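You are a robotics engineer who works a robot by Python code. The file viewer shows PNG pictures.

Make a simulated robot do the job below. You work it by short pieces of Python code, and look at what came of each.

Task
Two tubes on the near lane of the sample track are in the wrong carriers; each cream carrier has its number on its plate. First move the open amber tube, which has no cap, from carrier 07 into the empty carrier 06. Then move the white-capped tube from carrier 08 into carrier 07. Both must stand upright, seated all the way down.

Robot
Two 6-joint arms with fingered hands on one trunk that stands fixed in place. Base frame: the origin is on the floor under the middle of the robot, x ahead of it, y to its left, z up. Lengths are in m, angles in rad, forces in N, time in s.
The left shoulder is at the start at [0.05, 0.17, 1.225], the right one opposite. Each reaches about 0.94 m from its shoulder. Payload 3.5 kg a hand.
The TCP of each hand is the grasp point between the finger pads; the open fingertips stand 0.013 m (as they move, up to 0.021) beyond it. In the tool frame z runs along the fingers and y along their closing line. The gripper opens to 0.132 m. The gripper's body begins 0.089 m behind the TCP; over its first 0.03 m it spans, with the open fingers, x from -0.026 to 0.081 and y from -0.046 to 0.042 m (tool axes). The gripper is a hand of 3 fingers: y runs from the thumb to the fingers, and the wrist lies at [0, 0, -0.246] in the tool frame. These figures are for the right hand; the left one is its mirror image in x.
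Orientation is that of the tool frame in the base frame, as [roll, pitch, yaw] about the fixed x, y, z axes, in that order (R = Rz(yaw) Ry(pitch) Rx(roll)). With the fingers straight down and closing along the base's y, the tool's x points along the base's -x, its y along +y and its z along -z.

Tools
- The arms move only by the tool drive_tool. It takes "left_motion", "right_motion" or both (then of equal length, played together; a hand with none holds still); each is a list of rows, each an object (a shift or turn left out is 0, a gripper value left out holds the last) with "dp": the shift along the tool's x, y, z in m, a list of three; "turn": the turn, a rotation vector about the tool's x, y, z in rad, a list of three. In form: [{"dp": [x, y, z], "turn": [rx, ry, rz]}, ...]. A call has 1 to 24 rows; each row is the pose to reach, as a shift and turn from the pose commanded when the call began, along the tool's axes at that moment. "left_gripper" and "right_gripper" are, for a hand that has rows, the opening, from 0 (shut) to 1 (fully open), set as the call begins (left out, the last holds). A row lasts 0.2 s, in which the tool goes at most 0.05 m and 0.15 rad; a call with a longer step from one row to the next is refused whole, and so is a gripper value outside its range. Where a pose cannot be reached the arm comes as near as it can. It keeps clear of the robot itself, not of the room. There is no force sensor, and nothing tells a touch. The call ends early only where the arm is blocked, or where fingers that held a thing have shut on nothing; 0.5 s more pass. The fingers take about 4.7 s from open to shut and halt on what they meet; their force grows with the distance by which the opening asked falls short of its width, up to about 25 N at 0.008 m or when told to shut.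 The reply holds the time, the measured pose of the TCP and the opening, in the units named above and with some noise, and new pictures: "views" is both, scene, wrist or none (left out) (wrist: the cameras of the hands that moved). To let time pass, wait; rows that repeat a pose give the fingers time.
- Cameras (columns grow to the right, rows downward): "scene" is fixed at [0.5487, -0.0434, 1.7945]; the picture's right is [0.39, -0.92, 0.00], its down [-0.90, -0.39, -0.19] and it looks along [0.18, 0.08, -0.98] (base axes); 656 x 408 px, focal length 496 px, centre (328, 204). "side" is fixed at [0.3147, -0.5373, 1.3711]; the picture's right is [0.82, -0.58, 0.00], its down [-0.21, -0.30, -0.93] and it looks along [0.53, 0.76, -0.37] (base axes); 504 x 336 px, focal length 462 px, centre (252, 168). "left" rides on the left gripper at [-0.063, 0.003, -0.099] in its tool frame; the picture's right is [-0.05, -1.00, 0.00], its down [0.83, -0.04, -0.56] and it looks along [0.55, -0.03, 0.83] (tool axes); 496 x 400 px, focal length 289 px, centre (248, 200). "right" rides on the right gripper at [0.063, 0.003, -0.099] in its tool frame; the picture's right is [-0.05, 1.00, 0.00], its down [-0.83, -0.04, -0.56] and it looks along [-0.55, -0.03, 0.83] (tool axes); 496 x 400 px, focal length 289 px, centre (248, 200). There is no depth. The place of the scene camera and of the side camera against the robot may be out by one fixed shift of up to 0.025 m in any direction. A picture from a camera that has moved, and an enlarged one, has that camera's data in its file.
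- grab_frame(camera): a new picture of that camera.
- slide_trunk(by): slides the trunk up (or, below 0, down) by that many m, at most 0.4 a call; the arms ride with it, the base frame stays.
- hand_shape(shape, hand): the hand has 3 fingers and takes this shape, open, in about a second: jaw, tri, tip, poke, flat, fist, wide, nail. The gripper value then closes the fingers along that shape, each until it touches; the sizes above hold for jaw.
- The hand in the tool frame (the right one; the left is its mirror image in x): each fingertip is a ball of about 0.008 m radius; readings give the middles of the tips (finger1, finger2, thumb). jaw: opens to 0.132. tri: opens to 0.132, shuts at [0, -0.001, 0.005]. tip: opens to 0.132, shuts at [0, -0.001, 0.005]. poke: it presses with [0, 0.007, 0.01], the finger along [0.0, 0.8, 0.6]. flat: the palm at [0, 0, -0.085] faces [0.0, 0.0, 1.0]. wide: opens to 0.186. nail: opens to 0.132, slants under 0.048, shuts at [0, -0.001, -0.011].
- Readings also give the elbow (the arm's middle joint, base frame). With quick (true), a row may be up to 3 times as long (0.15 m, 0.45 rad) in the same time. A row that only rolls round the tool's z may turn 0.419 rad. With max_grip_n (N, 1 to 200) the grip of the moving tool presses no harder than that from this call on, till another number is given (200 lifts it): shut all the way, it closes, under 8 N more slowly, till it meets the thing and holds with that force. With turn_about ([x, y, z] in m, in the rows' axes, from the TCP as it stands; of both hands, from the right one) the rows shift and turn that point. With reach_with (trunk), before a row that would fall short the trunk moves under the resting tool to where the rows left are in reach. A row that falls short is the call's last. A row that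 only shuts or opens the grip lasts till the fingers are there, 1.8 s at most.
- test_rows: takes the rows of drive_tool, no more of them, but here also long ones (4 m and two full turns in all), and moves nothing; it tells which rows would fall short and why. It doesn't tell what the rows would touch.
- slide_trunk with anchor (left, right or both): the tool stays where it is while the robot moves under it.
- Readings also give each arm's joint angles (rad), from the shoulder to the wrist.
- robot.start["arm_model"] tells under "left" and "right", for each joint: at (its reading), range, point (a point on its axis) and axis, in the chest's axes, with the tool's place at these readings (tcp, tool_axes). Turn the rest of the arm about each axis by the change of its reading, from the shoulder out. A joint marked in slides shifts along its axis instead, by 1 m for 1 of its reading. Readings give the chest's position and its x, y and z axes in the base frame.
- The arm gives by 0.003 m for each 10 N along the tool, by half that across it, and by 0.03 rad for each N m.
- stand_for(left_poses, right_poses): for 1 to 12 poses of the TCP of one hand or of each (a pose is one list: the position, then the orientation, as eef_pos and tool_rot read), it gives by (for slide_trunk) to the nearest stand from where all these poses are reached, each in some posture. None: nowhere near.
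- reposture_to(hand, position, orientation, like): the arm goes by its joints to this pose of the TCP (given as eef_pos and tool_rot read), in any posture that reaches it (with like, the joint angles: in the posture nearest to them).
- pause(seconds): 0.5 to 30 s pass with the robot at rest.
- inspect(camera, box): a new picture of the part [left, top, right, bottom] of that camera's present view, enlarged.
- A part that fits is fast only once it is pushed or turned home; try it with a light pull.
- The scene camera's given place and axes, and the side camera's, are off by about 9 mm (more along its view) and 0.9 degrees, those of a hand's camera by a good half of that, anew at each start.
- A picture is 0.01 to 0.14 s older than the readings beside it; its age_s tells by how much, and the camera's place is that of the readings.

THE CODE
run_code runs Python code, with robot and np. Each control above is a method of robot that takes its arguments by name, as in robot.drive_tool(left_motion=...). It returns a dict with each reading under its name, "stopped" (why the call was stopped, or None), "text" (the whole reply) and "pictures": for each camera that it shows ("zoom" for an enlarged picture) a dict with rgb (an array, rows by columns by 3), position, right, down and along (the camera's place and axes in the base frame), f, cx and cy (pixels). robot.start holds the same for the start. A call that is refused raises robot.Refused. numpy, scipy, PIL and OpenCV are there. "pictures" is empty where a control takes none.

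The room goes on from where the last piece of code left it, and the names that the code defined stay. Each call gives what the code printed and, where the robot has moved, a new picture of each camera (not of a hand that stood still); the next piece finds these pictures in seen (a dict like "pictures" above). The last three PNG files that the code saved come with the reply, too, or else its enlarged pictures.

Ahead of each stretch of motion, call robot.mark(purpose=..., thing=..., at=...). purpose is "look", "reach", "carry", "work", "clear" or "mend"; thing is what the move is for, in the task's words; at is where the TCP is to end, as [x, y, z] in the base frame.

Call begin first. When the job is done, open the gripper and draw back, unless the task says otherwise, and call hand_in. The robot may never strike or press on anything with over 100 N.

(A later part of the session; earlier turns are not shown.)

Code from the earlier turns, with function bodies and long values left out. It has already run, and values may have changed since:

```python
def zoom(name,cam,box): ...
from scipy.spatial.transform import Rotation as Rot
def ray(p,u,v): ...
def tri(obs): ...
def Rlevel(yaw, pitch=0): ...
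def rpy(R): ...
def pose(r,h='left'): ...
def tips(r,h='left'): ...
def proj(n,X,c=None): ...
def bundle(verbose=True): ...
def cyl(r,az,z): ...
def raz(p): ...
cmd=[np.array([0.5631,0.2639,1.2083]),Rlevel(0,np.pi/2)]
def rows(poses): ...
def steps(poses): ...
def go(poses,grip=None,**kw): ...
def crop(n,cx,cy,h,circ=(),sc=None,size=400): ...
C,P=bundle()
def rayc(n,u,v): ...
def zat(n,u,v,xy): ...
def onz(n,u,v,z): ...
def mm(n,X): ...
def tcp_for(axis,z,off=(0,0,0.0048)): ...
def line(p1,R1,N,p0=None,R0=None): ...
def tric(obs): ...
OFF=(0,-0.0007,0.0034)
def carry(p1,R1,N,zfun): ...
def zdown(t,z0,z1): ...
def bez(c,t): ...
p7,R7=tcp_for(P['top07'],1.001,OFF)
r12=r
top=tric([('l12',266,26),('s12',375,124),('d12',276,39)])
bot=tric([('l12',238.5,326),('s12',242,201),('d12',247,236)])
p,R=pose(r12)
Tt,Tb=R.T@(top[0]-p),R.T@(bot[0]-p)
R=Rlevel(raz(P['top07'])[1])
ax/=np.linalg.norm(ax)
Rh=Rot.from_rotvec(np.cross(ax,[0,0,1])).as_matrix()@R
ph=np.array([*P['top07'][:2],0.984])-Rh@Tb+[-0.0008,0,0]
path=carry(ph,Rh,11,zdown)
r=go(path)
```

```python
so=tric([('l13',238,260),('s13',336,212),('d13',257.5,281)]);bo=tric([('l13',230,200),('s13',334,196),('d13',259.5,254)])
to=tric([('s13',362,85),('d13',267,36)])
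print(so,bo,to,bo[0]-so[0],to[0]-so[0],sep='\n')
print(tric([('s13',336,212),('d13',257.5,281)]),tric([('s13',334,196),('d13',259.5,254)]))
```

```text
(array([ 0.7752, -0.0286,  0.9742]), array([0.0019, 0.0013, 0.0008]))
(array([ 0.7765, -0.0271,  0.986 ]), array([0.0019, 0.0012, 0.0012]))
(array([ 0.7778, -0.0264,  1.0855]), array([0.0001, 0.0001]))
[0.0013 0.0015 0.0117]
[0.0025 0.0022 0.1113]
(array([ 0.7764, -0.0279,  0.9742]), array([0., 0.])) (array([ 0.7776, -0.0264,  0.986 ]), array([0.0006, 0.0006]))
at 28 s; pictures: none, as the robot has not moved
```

```python
p0,R0=cmd[0].copy(),cmd[1].copy()
d=np.array([-0.0014,-0.0015,0])
path=[(p0+d*0.8+[0,0,-0.002],R0)]+[(p0+d+[0,0,-z],R0) for z in(0.006,0.012,0.019,0.027,0.036,0.044,0.050,0.054,0.0558)]
r=go(path);r14=r
zoom('l14','left',[130,100,378,300])
zoom('s14','scene',[305,140,414,208])
zoom('d14','side',[228,188,354,272])
X=[*P['top07'][:2],P['cap08'][2]];print(proj('s14',X,C),proj('d14',X,C))
```

```text
t 29.8 stopped None p [ 0.7723 -0.0258  1.0017] err [0.0005 0.0013 0.0005] rot err [ 0.0002 -0.0003  0.0057] gap 0.0099
tips [[-0.0119, 0.0124, 0.006], [0.0116, 0.0133, 0.005], [0.0, -0.014, 0.0035]] q [-0.267, 1.147, 0.0, 0.131, 0.01, 0.445, 1.574] chest [0.0003, -0.0001, 1.2241]
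l14 (400, 496, 3) 578.6 236.0 200.0
s14 (408, 656, 3) 2975.9 139.0 384.0
d14 (336, 504, 3) 1846.3 96.0 -80.0
[349.5462 124.0373] [261.6751  38.7014]
at 30 s; pictures: scene, left, side, 090_zoom.png, 091_zoom.png, 092_zoom.png
```

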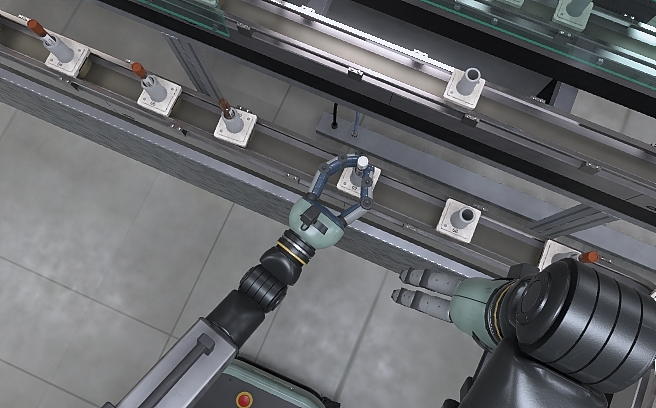

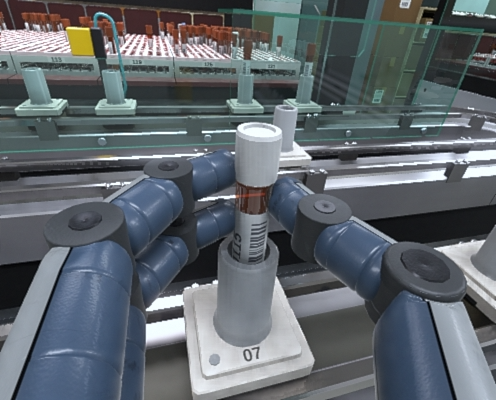

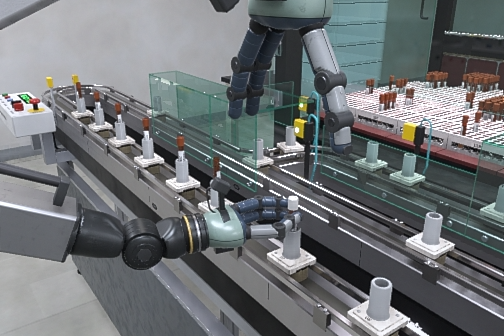

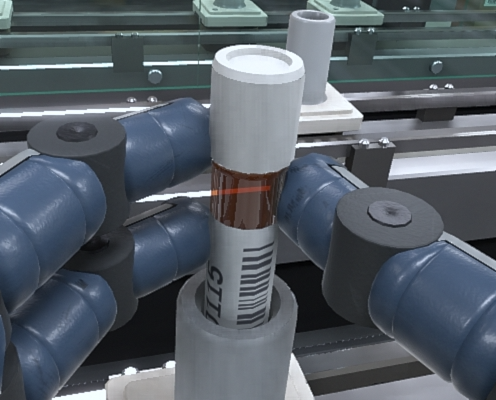

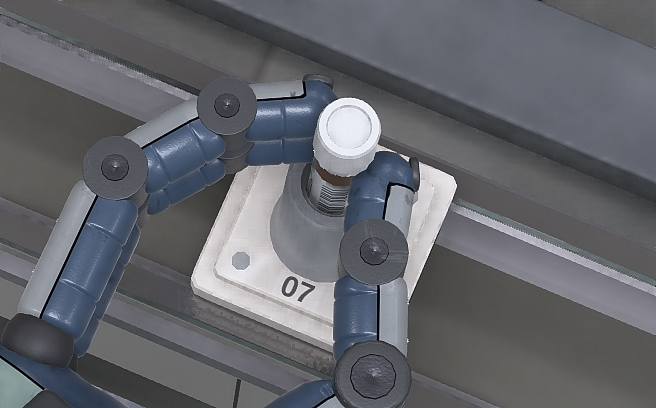

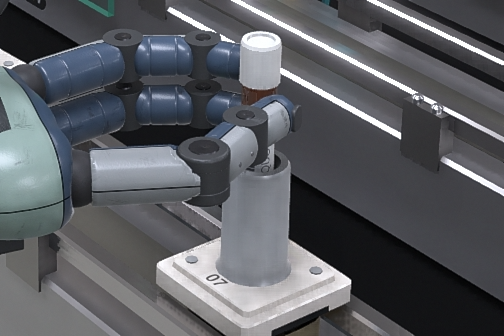

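```python
R=Rlevel(raz(cmd[0])[1]);pe=cmd[0]-0.10*R[:,2]+[0,0,0.04]
robot.mark(purpose='clear',thing='white-capped tube in carrier 07',at=[float(a) for a in pe])
r=go([tuple(cmd)],0.33)
if r['left_finger_gap']>0.038:
    r=go(line(pe,R,8),0.75)
zoom('sE','scene',[200,90,500,276])
zoom('dE6','side',[162,150,273,224])
zoom('dE7','side',[228,188,354,272])
print(proj('dE6',[*P['top06'][:2],P['tube07'][2]],C),proj('dE7',X,C))
```

```text
t 31.0 stopped None p [ 0.7714 -0.0258  1.0013] err [-0.0004  0.0013  0.0001] rot err [0.0005 0.0009 0.0037] gap 0.043
tips [[-0.0119, 0.0297, 0.0051], [0.0117, 0.0295, 0.0047], [-0.0004, -0.0315, 0.0041]] q [-0.267, 1.145, 0.0, 0.131, 0.009, 0.445, 1.574] chest [0.0004, 0.0, 1.2241]
t 33.1 stopped None p [0.6761 0.0008 1.0411] err [ 0.0008  0.0015 -0.0001] rot err [-0.0017  0.0006 -0.0035] gap 0.0992
tips [[-0.0119, 0.0569, 0.006], [0.0124, 0.057, 0.0059], [-0.0002, -0.059, 0.0042]] q [-0.262, 1.145, 0.0, 0.023, -0.023, 0.426, 1.593] chest [0.0002, 0.0, 1.2241]
sE (408, 656, 3) 1084.6 279.9 249.9
dE6 (336, 504, 3) 2095.8 408.6 81.7
dE7 (336, 504, 3) 1846.3 96.0 -80.0
[246.2548  35.0758] [261.6751  38.7014]
at 33 s; pictures: scene, left, side, 096_zoom.png, 097_zoom.png, 098_zoom.png
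```

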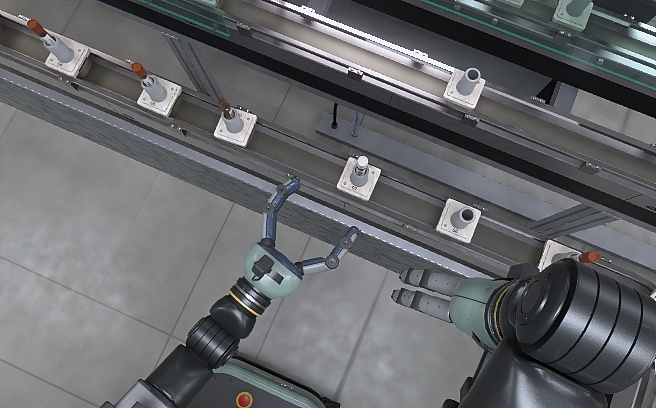

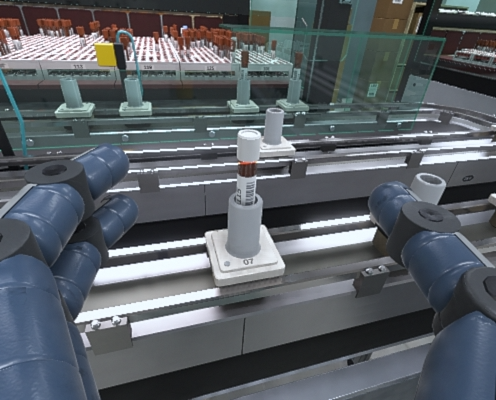

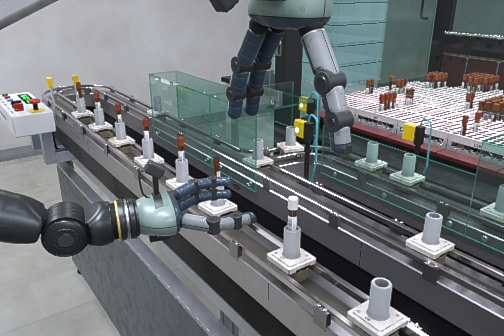

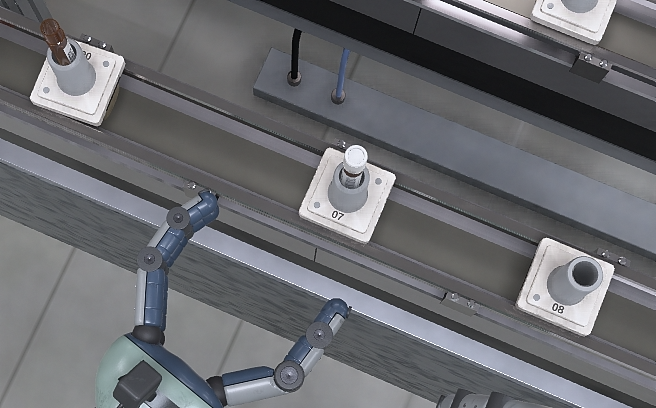

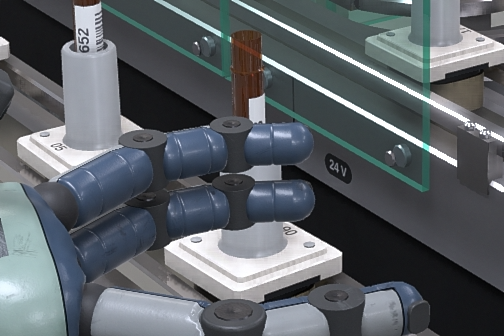

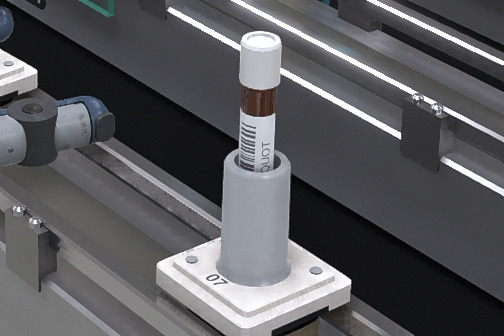

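Request:
hand_in()

```text
Handed in.
```

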